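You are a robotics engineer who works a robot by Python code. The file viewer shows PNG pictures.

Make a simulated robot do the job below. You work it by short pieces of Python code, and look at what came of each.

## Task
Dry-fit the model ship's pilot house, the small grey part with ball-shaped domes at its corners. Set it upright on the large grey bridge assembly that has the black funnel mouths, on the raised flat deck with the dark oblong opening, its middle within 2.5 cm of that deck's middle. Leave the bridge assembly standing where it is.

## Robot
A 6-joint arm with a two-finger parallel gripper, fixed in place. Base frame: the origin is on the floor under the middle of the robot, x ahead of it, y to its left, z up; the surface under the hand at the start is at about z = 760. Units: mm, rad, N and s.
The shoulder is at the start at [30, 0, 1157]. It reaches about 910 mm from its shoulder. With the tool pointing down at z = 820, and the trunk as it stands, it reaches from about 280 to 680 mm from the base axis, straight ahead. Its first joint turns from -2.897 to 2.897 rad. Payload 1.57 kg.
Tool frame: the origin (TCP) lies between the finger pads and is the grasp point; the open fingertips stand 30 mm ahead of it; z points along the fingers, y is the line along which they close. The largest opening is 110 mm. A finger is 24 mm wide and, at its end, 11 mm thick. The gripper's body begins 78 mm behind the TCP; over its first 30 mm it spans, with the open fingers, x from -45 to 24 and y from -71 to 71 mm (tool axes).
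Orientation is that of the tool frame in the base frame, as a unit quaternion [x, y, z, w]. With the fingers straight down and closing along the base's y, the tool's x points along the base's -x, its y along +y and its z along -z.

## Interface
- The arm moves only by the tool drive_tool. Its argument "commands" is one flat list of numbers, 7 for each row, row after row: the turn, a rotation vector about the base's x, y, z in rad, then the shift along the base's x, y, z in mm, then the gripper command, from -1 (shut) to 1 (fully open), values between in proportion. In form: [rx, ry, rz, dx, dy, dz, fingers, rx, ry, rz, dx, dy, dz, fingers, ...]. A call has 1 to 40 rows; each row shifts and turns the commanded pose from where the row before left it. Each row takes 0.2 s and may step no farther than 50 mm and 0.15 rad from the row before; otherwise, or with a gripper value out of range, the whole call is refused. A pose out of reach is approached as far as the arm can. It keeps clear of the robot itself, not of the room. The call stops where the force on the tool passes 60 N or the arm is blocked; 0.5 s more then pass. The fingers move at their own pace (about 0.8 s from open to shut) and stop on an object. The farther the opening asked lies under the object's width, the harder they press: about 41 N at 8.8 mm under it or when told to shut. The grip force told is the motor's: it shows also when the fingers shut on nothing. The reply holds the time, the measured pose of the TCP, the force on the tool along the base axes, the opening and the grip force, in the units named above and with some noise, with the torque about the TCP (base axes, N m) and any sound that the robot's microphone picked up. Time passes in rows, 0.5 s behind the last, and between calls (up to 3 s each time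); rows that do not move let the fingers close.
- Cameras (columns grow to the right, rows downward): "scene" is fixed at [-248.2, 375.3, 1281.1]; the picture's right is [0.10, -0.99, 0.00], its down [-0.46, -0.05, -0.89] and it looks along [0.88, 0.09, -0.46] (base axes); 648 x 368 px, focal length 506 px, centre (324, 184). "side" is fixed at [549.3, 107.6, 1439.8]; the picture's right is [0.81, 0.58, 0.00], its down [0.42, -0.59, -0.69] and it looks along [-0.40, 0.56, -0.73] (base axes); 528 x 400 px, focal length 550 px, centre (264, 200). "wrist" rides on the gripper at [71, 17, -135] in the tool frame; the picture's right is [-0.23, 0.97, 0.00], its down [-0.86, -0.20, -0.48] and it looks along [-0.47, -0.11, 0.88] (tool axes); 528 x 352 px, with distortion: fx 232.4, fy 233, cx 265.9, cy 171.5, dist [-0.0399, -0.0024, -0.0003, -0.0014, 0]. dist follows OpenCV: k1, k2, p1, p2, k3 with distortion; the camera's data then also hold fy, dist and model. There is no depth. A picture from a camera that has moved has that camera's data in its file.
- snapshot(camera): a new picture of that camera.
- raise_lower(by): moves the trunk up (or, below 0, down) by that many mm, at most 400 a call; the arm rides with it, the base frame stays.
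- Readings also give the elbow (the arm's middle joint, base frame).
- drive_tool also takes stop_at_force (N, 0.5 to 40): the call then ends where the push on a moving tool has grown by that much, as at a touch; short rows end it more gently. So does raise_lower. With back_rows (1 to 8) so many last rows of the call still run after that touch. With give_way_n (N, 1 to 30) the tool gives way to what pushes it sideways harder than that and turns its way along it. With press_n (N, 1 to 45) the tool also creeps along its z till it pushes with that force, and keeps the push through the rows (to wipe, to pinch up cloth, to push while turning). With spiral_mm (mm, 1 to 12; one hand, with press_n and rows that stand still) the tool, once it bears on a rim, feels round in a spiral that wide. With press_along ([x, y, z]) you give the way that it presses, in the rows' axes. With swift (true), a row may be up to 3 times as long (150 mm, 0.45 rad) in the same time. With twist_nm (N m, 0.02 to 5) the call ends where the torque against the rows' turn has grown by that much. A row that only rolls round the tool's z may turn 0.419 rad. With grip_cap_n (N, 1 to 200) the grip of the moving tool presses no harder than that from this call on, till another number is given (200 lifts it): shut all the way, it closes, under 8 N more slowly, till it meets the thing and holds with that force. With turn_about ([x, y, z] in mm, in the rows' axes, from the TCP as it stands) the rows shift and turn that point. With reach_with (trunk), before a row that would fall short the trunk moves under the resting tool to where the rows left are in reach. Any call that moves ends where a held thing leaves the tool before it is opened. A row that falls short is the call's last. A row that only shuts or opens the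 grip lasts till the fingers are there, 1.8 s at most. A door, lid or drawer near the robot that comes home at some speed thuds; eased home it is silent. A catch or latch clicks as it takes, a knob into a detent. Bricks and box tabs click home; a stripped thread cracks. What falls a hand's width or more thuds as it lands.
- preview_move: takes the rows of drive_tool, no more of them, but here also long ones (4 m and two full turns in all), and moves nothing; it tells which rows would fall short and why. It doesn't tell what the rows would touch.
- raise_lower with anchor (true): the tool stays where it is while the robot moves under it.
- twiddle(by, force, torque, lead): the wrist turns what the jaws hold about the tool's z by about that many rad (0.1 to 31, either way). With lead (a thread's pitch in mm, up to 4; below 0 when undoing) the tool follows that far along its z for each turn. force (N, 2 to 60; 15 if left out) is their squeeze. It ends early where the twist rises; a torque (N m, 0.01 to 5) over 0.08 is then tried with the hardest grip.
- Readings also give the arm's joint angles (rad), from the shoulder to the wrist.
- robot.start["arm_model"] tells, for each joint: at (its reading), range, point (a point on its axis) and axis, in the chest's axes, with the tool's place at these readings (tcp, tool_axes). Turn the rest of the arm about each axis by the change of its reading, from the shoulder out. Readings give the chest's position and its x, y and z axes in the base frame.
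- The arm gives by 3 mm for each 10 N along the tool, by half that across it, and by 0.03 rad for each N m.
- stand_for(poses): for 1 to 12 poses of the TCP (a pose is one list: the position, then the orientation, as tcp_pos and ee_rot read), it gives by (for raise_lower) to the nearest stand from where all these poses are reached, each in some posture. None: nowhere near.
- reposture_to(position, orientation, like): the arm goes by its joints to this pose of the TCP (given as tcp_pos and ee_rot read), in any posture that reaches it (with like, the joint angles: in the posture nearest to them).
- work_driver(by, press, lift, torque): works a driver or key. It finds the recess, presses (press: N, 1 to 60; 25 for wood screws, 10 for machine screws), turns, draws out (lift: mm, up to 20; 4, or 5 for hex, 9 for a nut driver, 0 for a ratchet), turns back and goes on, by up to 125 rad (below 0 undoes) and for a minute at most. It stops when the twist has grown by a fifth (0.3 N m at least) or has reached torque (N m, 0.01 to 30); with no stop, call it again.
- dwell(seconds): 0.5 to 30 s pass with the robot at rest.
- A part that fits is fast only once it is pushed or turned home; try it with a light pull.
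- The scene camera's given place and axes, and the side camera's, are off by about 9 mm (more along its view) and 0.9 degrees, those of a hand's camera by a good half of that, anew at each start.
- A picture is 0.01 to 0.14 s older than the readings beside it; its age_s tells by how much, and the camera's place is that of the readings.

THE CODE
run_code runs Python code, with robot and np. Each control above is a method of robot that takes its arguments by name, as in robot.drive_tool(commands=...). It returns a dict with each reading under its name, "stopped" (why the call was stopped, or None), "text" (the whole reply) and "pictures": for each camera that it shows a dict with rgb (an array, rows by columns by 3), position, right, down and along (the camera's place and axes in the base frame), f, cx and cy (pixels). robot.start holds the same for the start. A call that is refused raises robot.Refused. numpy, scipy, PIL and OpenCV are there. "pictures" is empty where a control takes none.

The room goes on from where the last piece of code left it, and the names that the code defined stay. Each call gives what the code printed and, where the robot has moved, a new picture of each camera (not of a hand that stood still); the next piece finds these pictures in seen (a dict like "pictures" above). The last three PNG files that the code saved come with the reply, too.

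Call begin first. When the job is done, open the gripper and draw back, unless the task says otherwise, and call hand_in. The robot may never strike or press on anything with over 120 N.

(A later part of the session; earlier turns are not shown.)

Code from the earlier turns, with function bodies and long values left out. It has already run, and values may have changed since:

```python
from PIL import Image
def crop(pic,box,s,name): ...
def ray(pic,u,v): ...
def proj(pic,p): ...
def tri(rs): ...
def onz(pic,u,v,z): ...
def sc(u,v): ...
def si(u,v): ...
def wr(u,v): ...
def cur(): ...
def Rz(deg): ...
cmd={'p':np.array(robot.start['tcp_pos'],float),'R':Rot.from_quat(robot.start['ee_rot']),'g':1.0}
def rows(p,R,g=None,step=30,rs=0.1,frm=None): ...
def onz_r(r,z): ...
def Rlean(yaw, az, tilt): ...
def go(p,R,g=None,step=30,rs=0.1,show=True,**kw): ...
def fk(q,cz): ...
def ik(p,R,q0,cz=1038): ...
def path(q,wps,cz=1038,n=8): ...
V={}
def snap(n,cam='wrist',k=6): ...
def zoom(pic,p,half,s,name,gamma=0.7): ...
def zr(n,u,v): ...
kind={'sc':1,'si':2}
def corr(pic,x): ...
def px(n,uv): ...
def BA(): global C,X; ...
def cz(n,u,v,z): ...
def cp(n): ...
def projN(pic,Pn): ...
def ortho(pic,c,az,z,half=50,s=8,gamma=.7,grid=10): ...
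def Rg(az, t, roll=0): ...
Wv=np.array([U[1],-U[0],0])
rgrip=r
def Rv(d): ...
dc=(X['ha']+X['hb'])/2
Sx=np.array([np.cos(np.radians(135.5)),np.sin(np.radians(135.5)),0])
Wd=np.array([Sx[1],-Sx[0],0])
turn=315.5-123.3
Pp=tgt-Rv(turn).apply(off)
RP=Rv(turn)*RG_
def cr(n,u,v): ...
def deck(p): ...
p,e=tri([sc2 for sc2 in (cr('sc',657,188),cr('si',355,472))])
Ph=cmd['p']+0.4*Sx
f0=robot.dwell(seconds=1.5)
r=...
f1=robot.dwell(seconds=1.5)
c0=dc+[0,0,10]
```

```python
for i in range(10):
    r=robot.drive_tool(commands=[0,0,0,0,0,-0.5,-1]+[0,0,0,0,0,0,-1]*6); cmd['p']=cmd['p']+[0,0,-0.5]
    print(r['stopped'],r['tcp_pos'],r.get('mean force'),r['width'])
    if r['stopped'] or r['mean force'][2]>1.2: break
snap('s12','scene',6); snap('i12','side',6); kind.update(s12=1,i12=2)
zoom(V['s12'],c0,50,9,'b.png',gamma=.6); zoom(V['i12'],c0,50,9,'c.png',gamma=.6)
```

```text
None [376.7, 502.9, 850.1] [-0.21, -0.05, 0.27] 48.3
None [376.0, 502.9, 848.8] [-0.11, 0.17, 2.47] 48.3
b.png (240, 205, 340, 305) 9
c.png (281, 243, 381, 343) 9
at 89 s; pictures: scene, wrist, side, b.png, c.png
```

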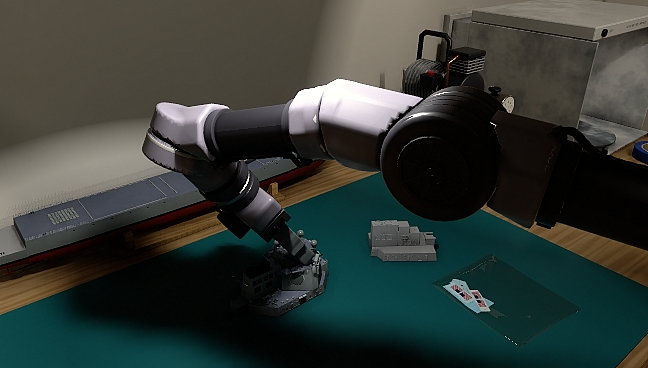

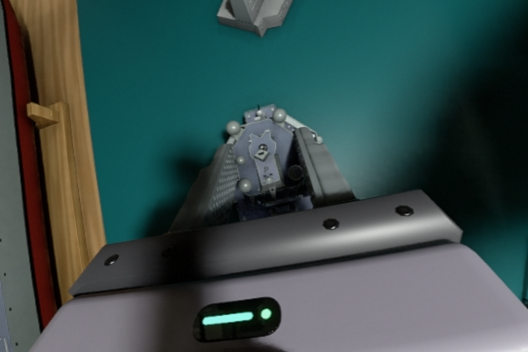

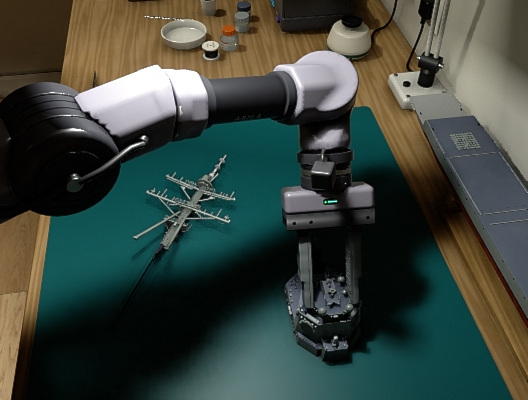

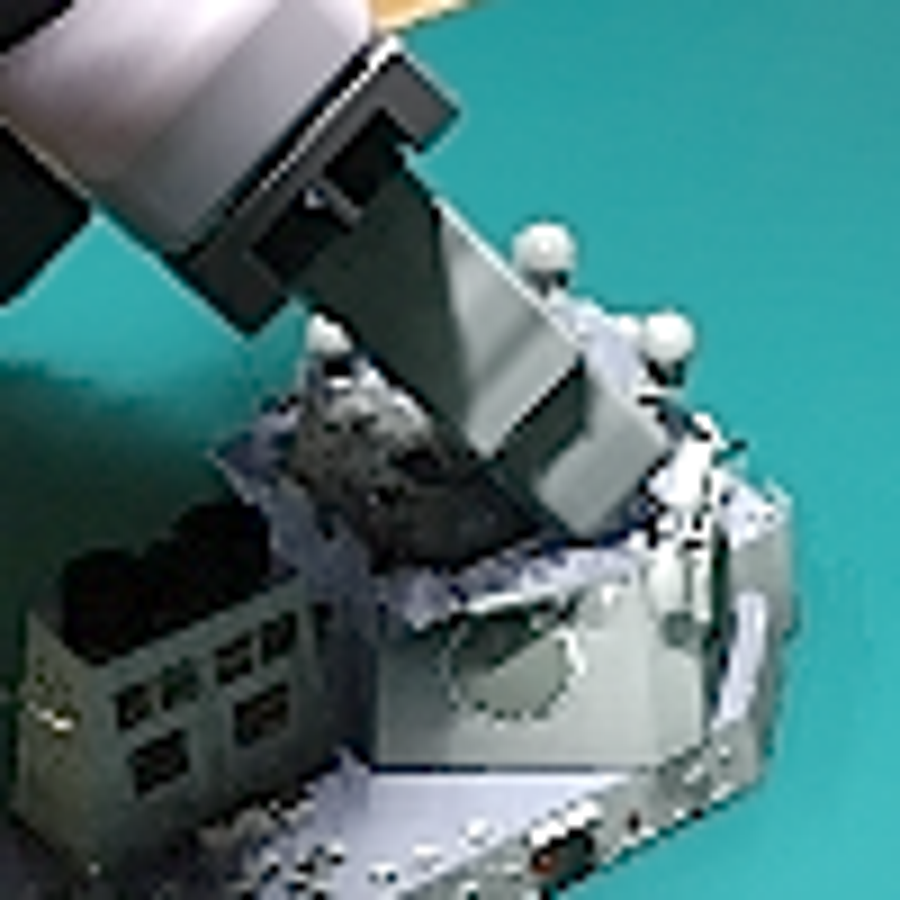

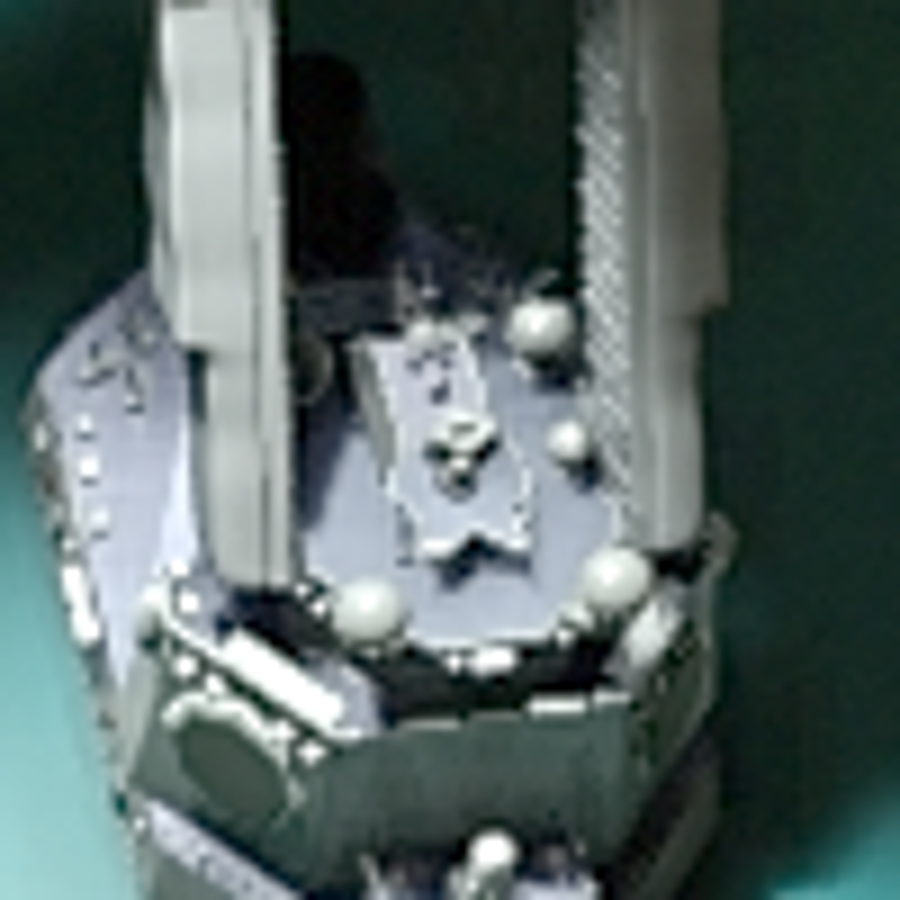

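```python
g1=58/55-1
r=robot.drive_tool(commands=[0,0,0,0,0,0,g1]*6); cmd['g']=g1; print(r['text'])
snap('v13',k=4); zoom(V['v13'],c0,80,6,'a.png',gamma=.7)
snap('s13','scene',4); snap('i13','side',4); kind.update(s13=1,i13=2)
zoom(V['s13'],c0,50,9,'b.png',gamma=.6); zoom(V['i13'],c0,50,9,'c.png',gamma=.6)
```

```text
time: 90.5
tcp_pos: [376.0, 503.1, 848.7]
ee_rot: [0.871, -0.389, 0.275, 0.123]
wrist_force: [-0.9, -0.5, 1.9]
mean force: [-0.41, -0.26, 2.49]
ft_torque: [0.07, -0.09, 0.02]
width: 58.0
finger_force: 0.0
joint angles: [-1.175, 1.333, 0.0, 0.504, -1.176, 1.944, -1.689]
elbow: [162.7, 314.0, 1095.8]
joints allow a turn about the tool's z of: [4.712, -1.222]
trunk travel left (down, up): [-44.0, 546.0]
chest position: [-0.5, -0.3, 1050.6]
chest axes: [[1.0, 0.0, 0.0002], [0.0, 1.0, 0.0002], [-0.0002, -0.0002, 1.0]]
a.png (188, 81, 348, 241) 6
b.png (240, 205, 340, 305) 9
c.png (281, 243, 381, 343) 9
at 91 s; pictures: scene, wrist, side, a.png, b.png, c.png
```

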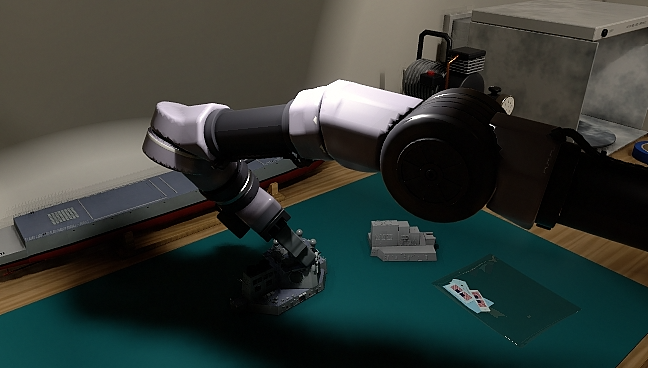

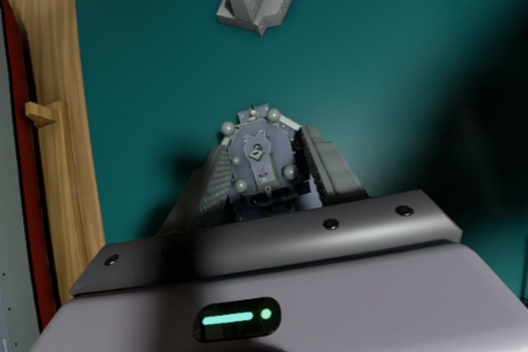

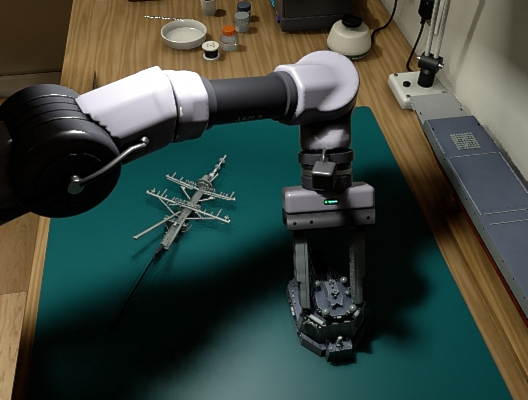

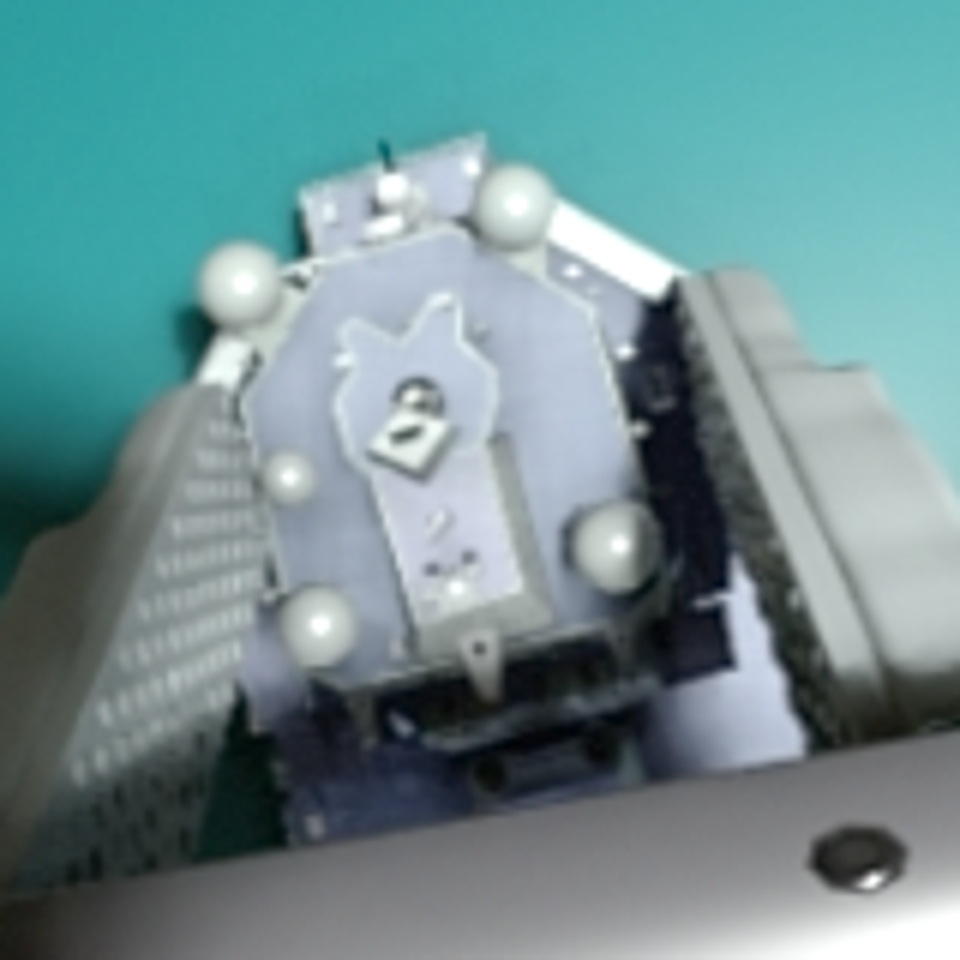

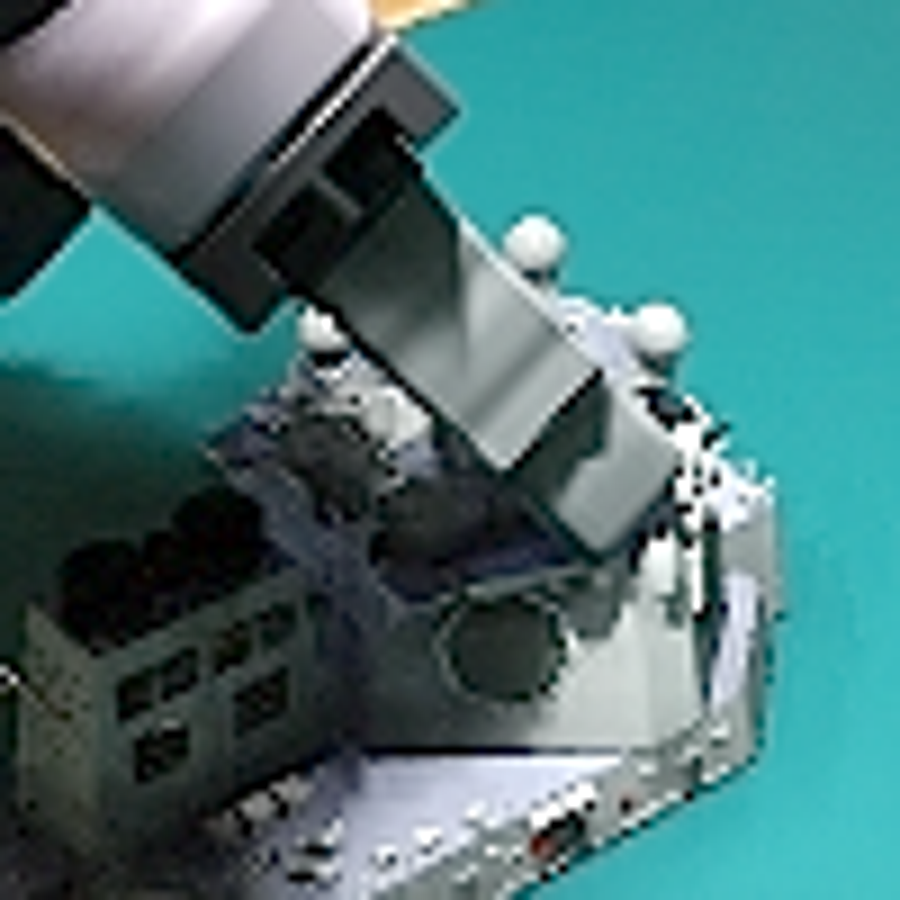

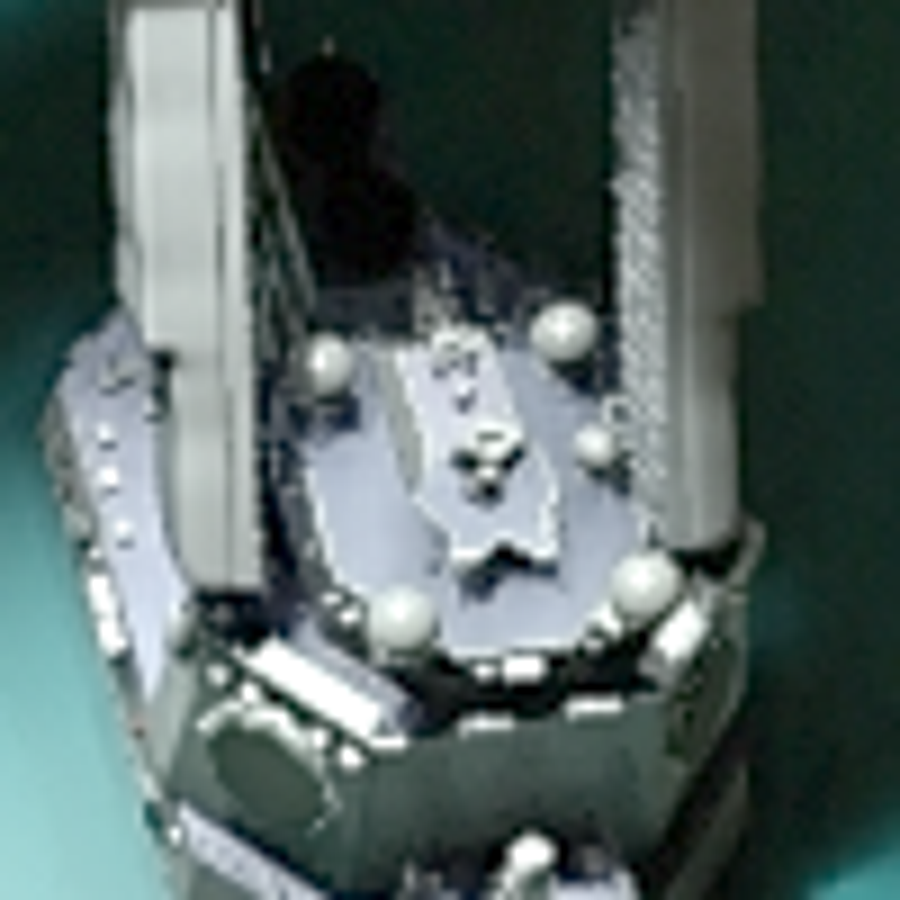

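```python
p0=cmd['p'].copy()
r=go(p0+[0,0,4],RP,step=1,show=False); print(r['stopped'],r['tcp_pos'],robot.dwell(seconds=1)['mean force'])
r=go(p0+[0,0,12]+3.5*Wd,RP,step=1.5,show=False,stop_at_force=2.5); print(r['stopped'],r['tcp_pos'],r['wrist_force'])
if r['stopped'] is None:
    r=go(p0+[0,0,45]+3.0*Wd,RP,step=4,stop_at_force=3)
snap('v14',k=4); zoom(V['v14'],c0,70,7,'a.png',gamma=.7)
snap('s14','scene',4); snap('i14','side',4); kind.update(s14=1,i14=2)
zoom(V['s14'],c0,50,9,'b.png',gamma=.6); zoom(V['i14'],c0,50,9,'c.png',gamma=.6)
```

```text
None [375.4, 501.6, 851.6] [0.16, -0.23, 0.15]
None [377.7, 504.8, 860.3] [0.1, -0.5, -1.0]
time: 96.4
tcp_pos: [378.9, 504.8, 892.6]
ee_rot: [0.873, -0.385, 0.274, 0.123]
wrist_force: [-1.1, 0.1, -0.5]
ft_torque: [0.03, 0.02, 0.0]
width: 58.0
finger_force: 0.1
joint angles: [-1.173, 1.314, 0.0, 0.401, -1.262, 2.091, -1.843]
elbow: [160.4, 315.2, 1102.6]
joints allow a turn about the tool's z of: [5.061, -1.222]
trunk travel left (down, up): [-44.0, 546.0]
chest position: [-0.4, -0.1, 1050.6]
chest axes: [[1.0, 0.0, 0.0], [0.0, 1.0, 0.0], [0.0, 0.0, 1.0]]
a.png (207, 95, 347, 235) 7
b.png (240, 205, 340, 305) 9
c.png (281, 243, 381, 343) 9
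at 96 s; pictures: scene, wrist, side, a.png, b.png, c.png
```

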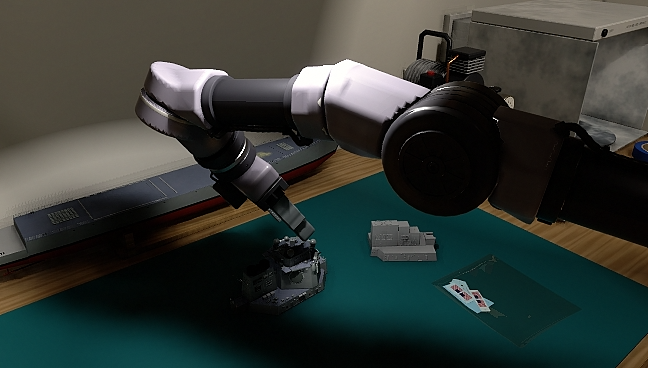

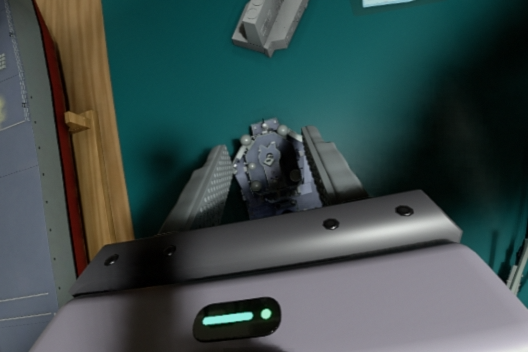

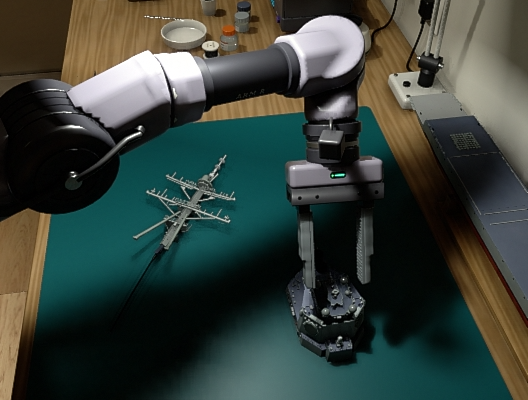

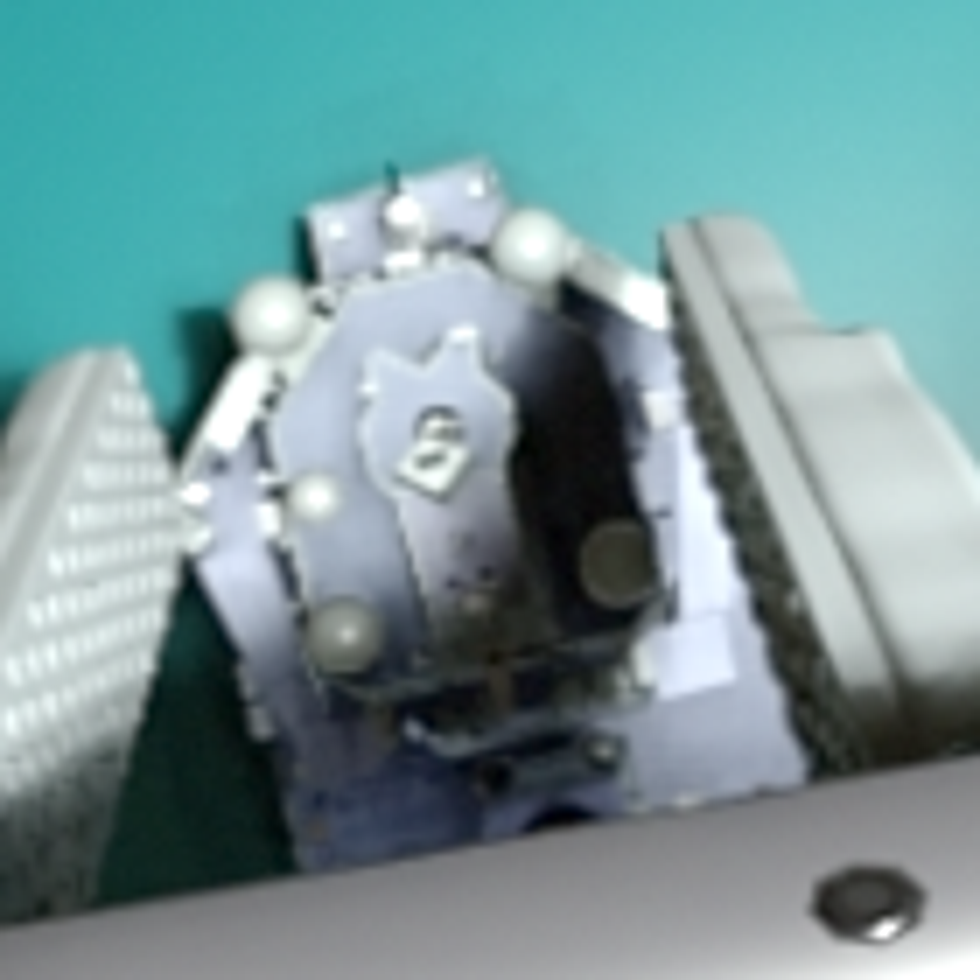

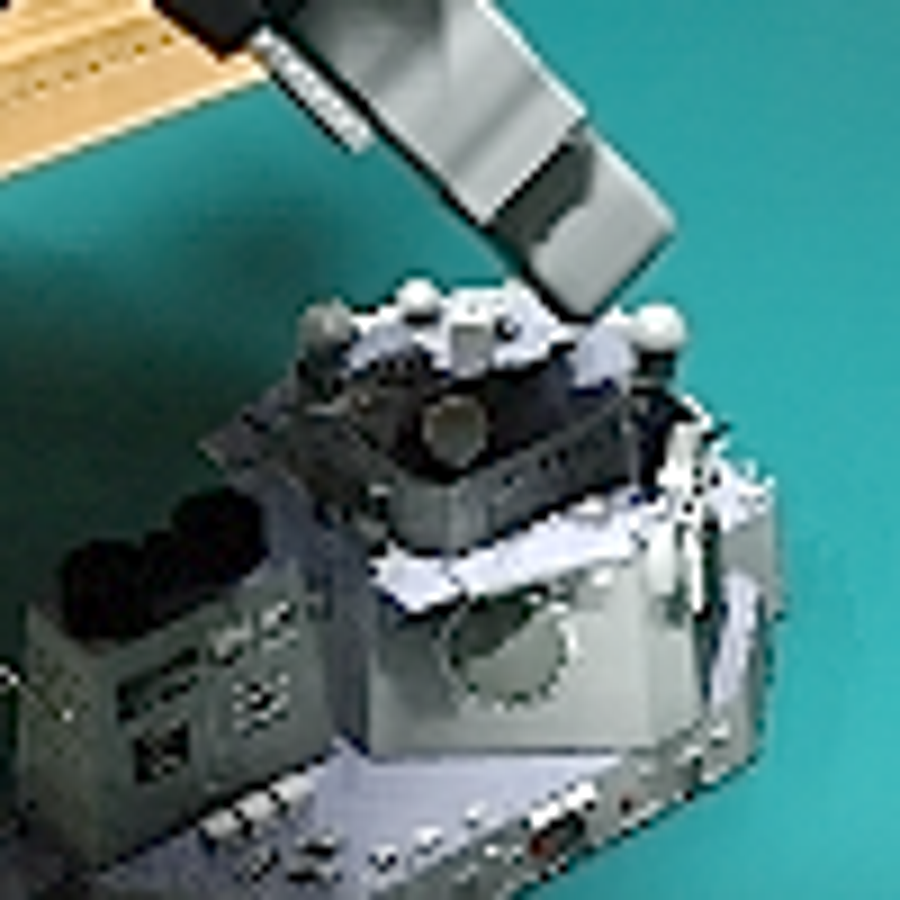

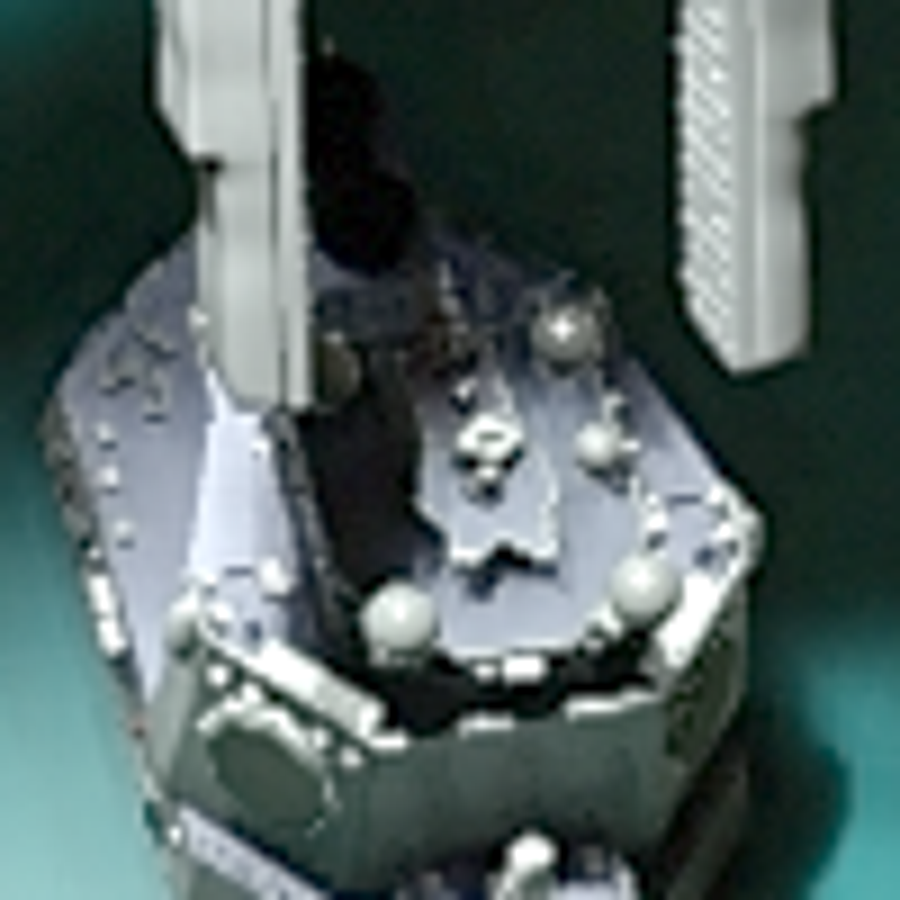

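```python
r=go([345,455,910],RP,step=12,show=False); print(r['stopped'],r['tcp_pos'])
r=go([300,350,915],RP,g=1.0,step=20,show=False); print(r['stopped'],r['tcp_pos'])
r=go([290,260,930],Rz(132.2),step=15,rs=0.07)
robot.dwell(seconds=3)
snap('s15','scene',6); snap('i15','side',6); kind.update(s15=1,i15=2)
zoom(V['s15'],c0+[-10,10,-15],60,8,'b.png',gamma=.9); zoom(V['i15'],c0+[-10,10,-15],70,7,'c.png',gamma=.9)
```

```text
None [344.8, 454.5, 907.8]
None [300.6, 348.9, 912.9]
time: 101.9
tcp_pos: [290.4, 259.9, 928.3]
ee_rot: [0.915, -0.404, -0.001, 0.0]
wrist_force: [-0.3, 0.2, 0.3]
ft_torque: [0.02, -0.01, -0.01]
width: 109.4
finger_force: 0.1
joint angles: [-0.782, 0.255, 0.0, 2.119, -0.234, 0.897, -1.766]
elbow: [115.6, 87.4, 1372.5]
joints allow a turn about the tool's z of: [4.712, -1.222]
trunk travel left (down, up): [-44.0, 546.0]
chest position: [-0.3, 0.3, 1050.6]
chest axes: [[1.0, 0.0, -0.0001], [0.0, 1.0, -0.0004], [0.0001, 0.0004, 1.0]]
b.png (222, 206, 342, 326) 8
c.png (258, 221, 398, 361) 7
at 105 s; pictures: scene, wrist, side, b.png, c.png
```

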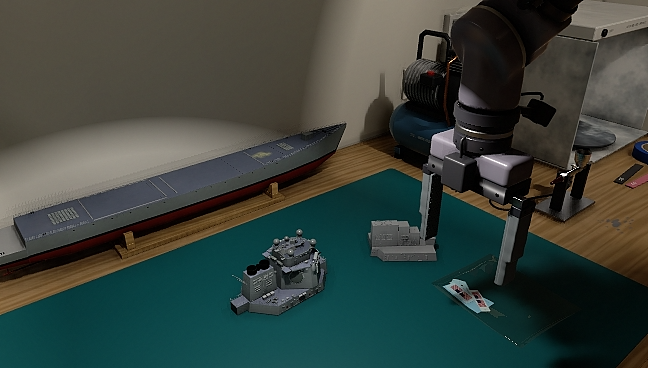

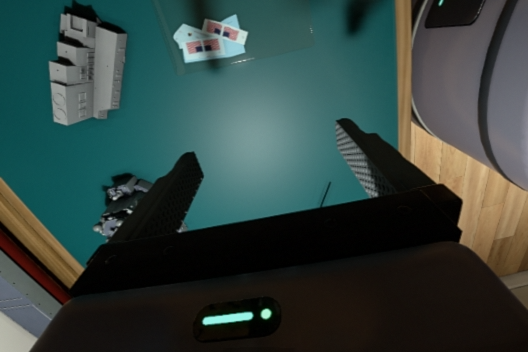

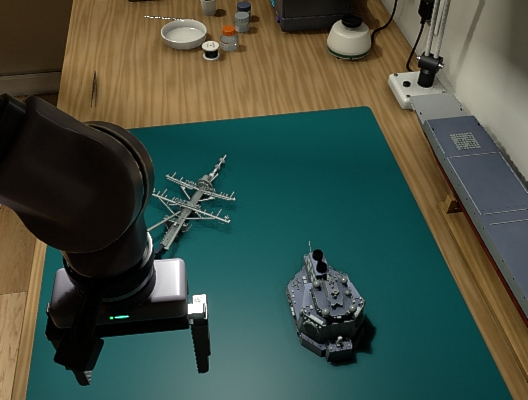

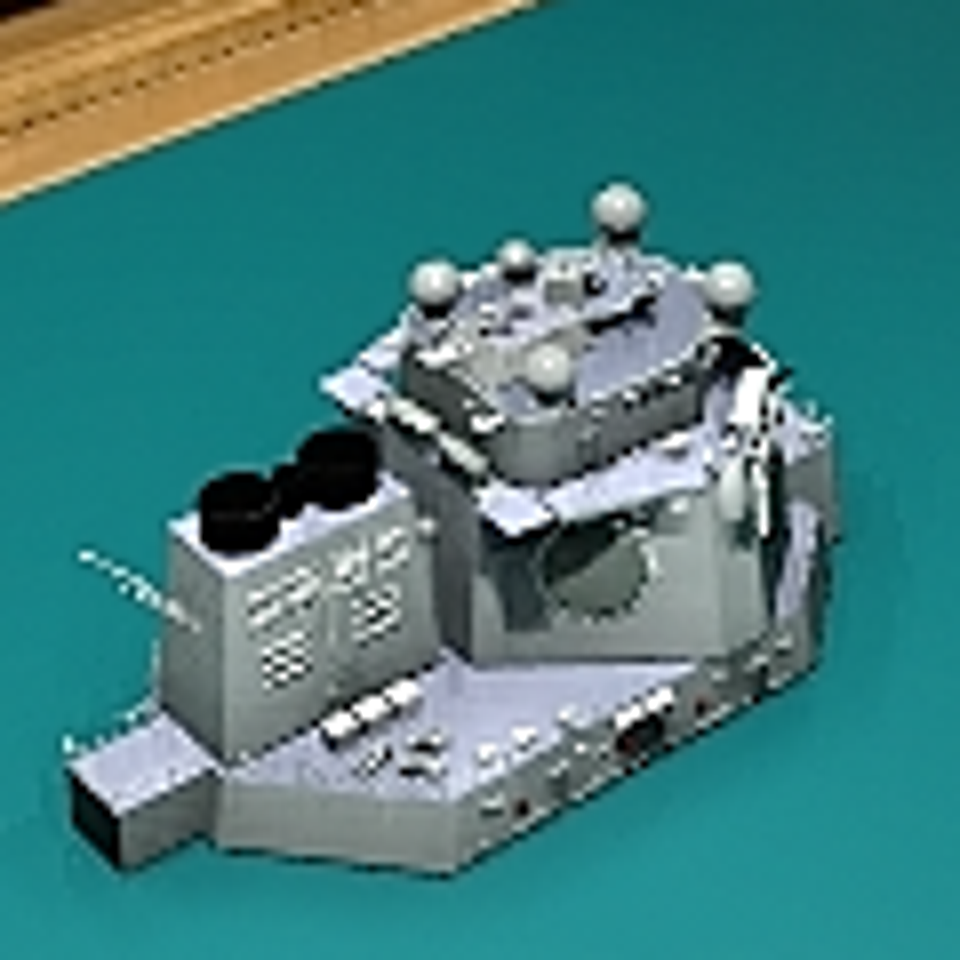

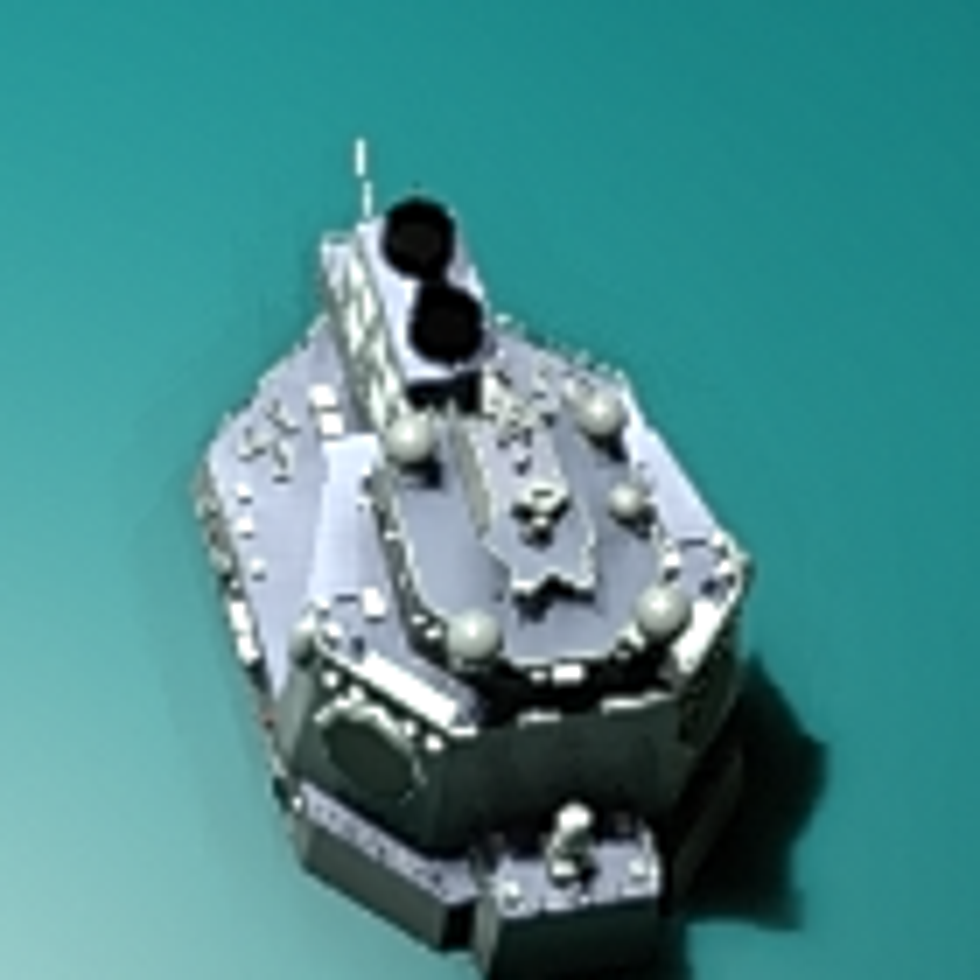

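```python
D={}
for k,a,b in [('d1',(618,208),(661,607)),('d2',(436,284),(598,412)),('d3',(728,286),(473,635)),('d4',(548,367),(407,438))]:
    p,e=tri([cr('s15',*a),cr('i15',*b)]); D[k]=p; print(k,deck(p),e)
print('house ref',deck(np.mean(list(D.values()),0)))
new={}
for k,a,b,a0,b0 in [('f1',(239,503),(419,237),(400,268),(277,173)),('f2',(336,459),(447,323),(476,236),(298,247)),('box',(677,443),(374,602),(732,230),(226,486))]:
    p=tri([cr('s15',*a),cr('i15',*b)])[0]; p0=tri([cr('sc',*a0),cr('si',*b0)])[0]; print(k,deck(p0),deck(p),'shift',deck(p)-deck(p0))
r=go([290,300,940],Rz(60),step=15,rs=0.1,show=False)
r=go([290,380,935],Rlean(0,60,25),step=15,rs=0.1,show=False); print(r['stopped'],r['tcp_pos'])
snap('v16',k=5); zoom(V['v16'],c0+[-25,25,-10],65,7,'a.png',gamma=.9)
r=go([260,290,950],Rz(0),step=15,rs=0.08)
```

```text
d1 [-26.   21.7  23.1] [0.6, 0.6]
d2 [17.6 21.7 23.9] [0.5, 0.5]
d3 [-25.9 -13.8  22.9] [0.5, 0.5]
d4 [ 17.8 -15.6  24.5] [0.1, 0.1]
house ref [-4.1  3.5 23.6]
f1 [76.7 -0.3 11.3] [75.   1.8 10.6] shift [-1.7  2.1 -0.7]
f2 [55.  -0.5 10.6] [53.5  2.5  9.9] shift [-1.5  3.  -0.8]
box [ -1.2 -30.2   2.9] [ -3.7 -25.8   3. ] shift [-2.5  4.4  0.1]
None [290.0, 379.6, 934.3]
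a.png (264, 53, 394, 183) 7
time: 112.4
tcp_pos: [258.8, 289.9, 949.2]
ee_rot: [0.001, 1.0, 0.001, 0.004]
wrist_force: [-1.0, 1.3, -0.1]
ft_torque: [0.01, -0.02, -0.02]
width: 109.4
finger_force: 0.0
joint angles: [-0.902, 0.216, 0.0, 2.093, -0.26, 0.963, 0.651]
elbow: [97.4, 84.8, 1374.2]
joints allow a turn about the tool's z of: [2.269, -3.665]
trunk travel left (down, up): [-44.0, 546.0]
chest position: [-0.4, 0.1, 1050.6]
chest axes: [[1.0, 0.0, 0.0], [0.0, 1.0, -0.0002], [0.0, 0.0002, 1.0]]
at 112 s; pictures: scene, wrist, side, a.png
```

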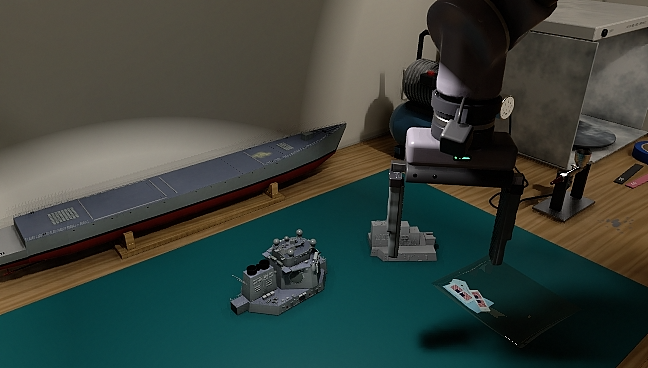

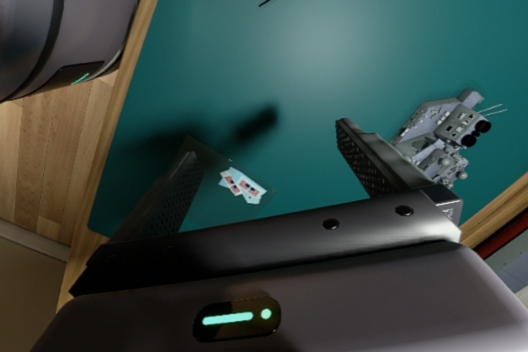

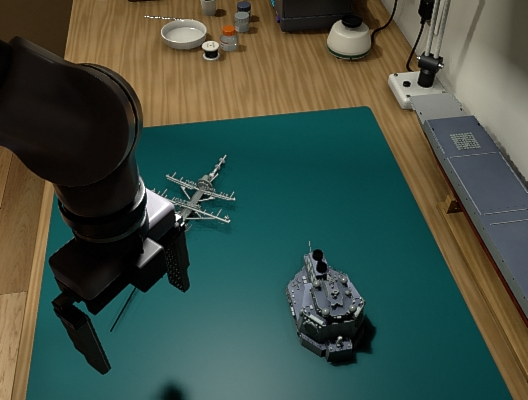

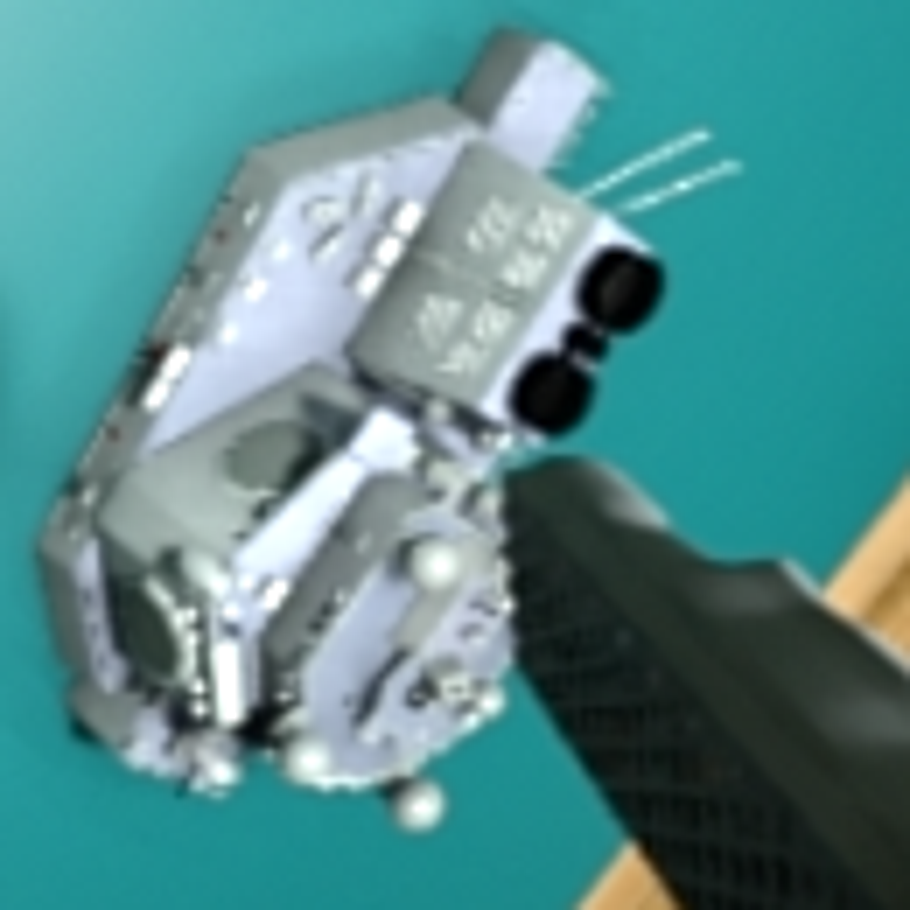

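Request:
hand_in()

```text
Handed in.
```

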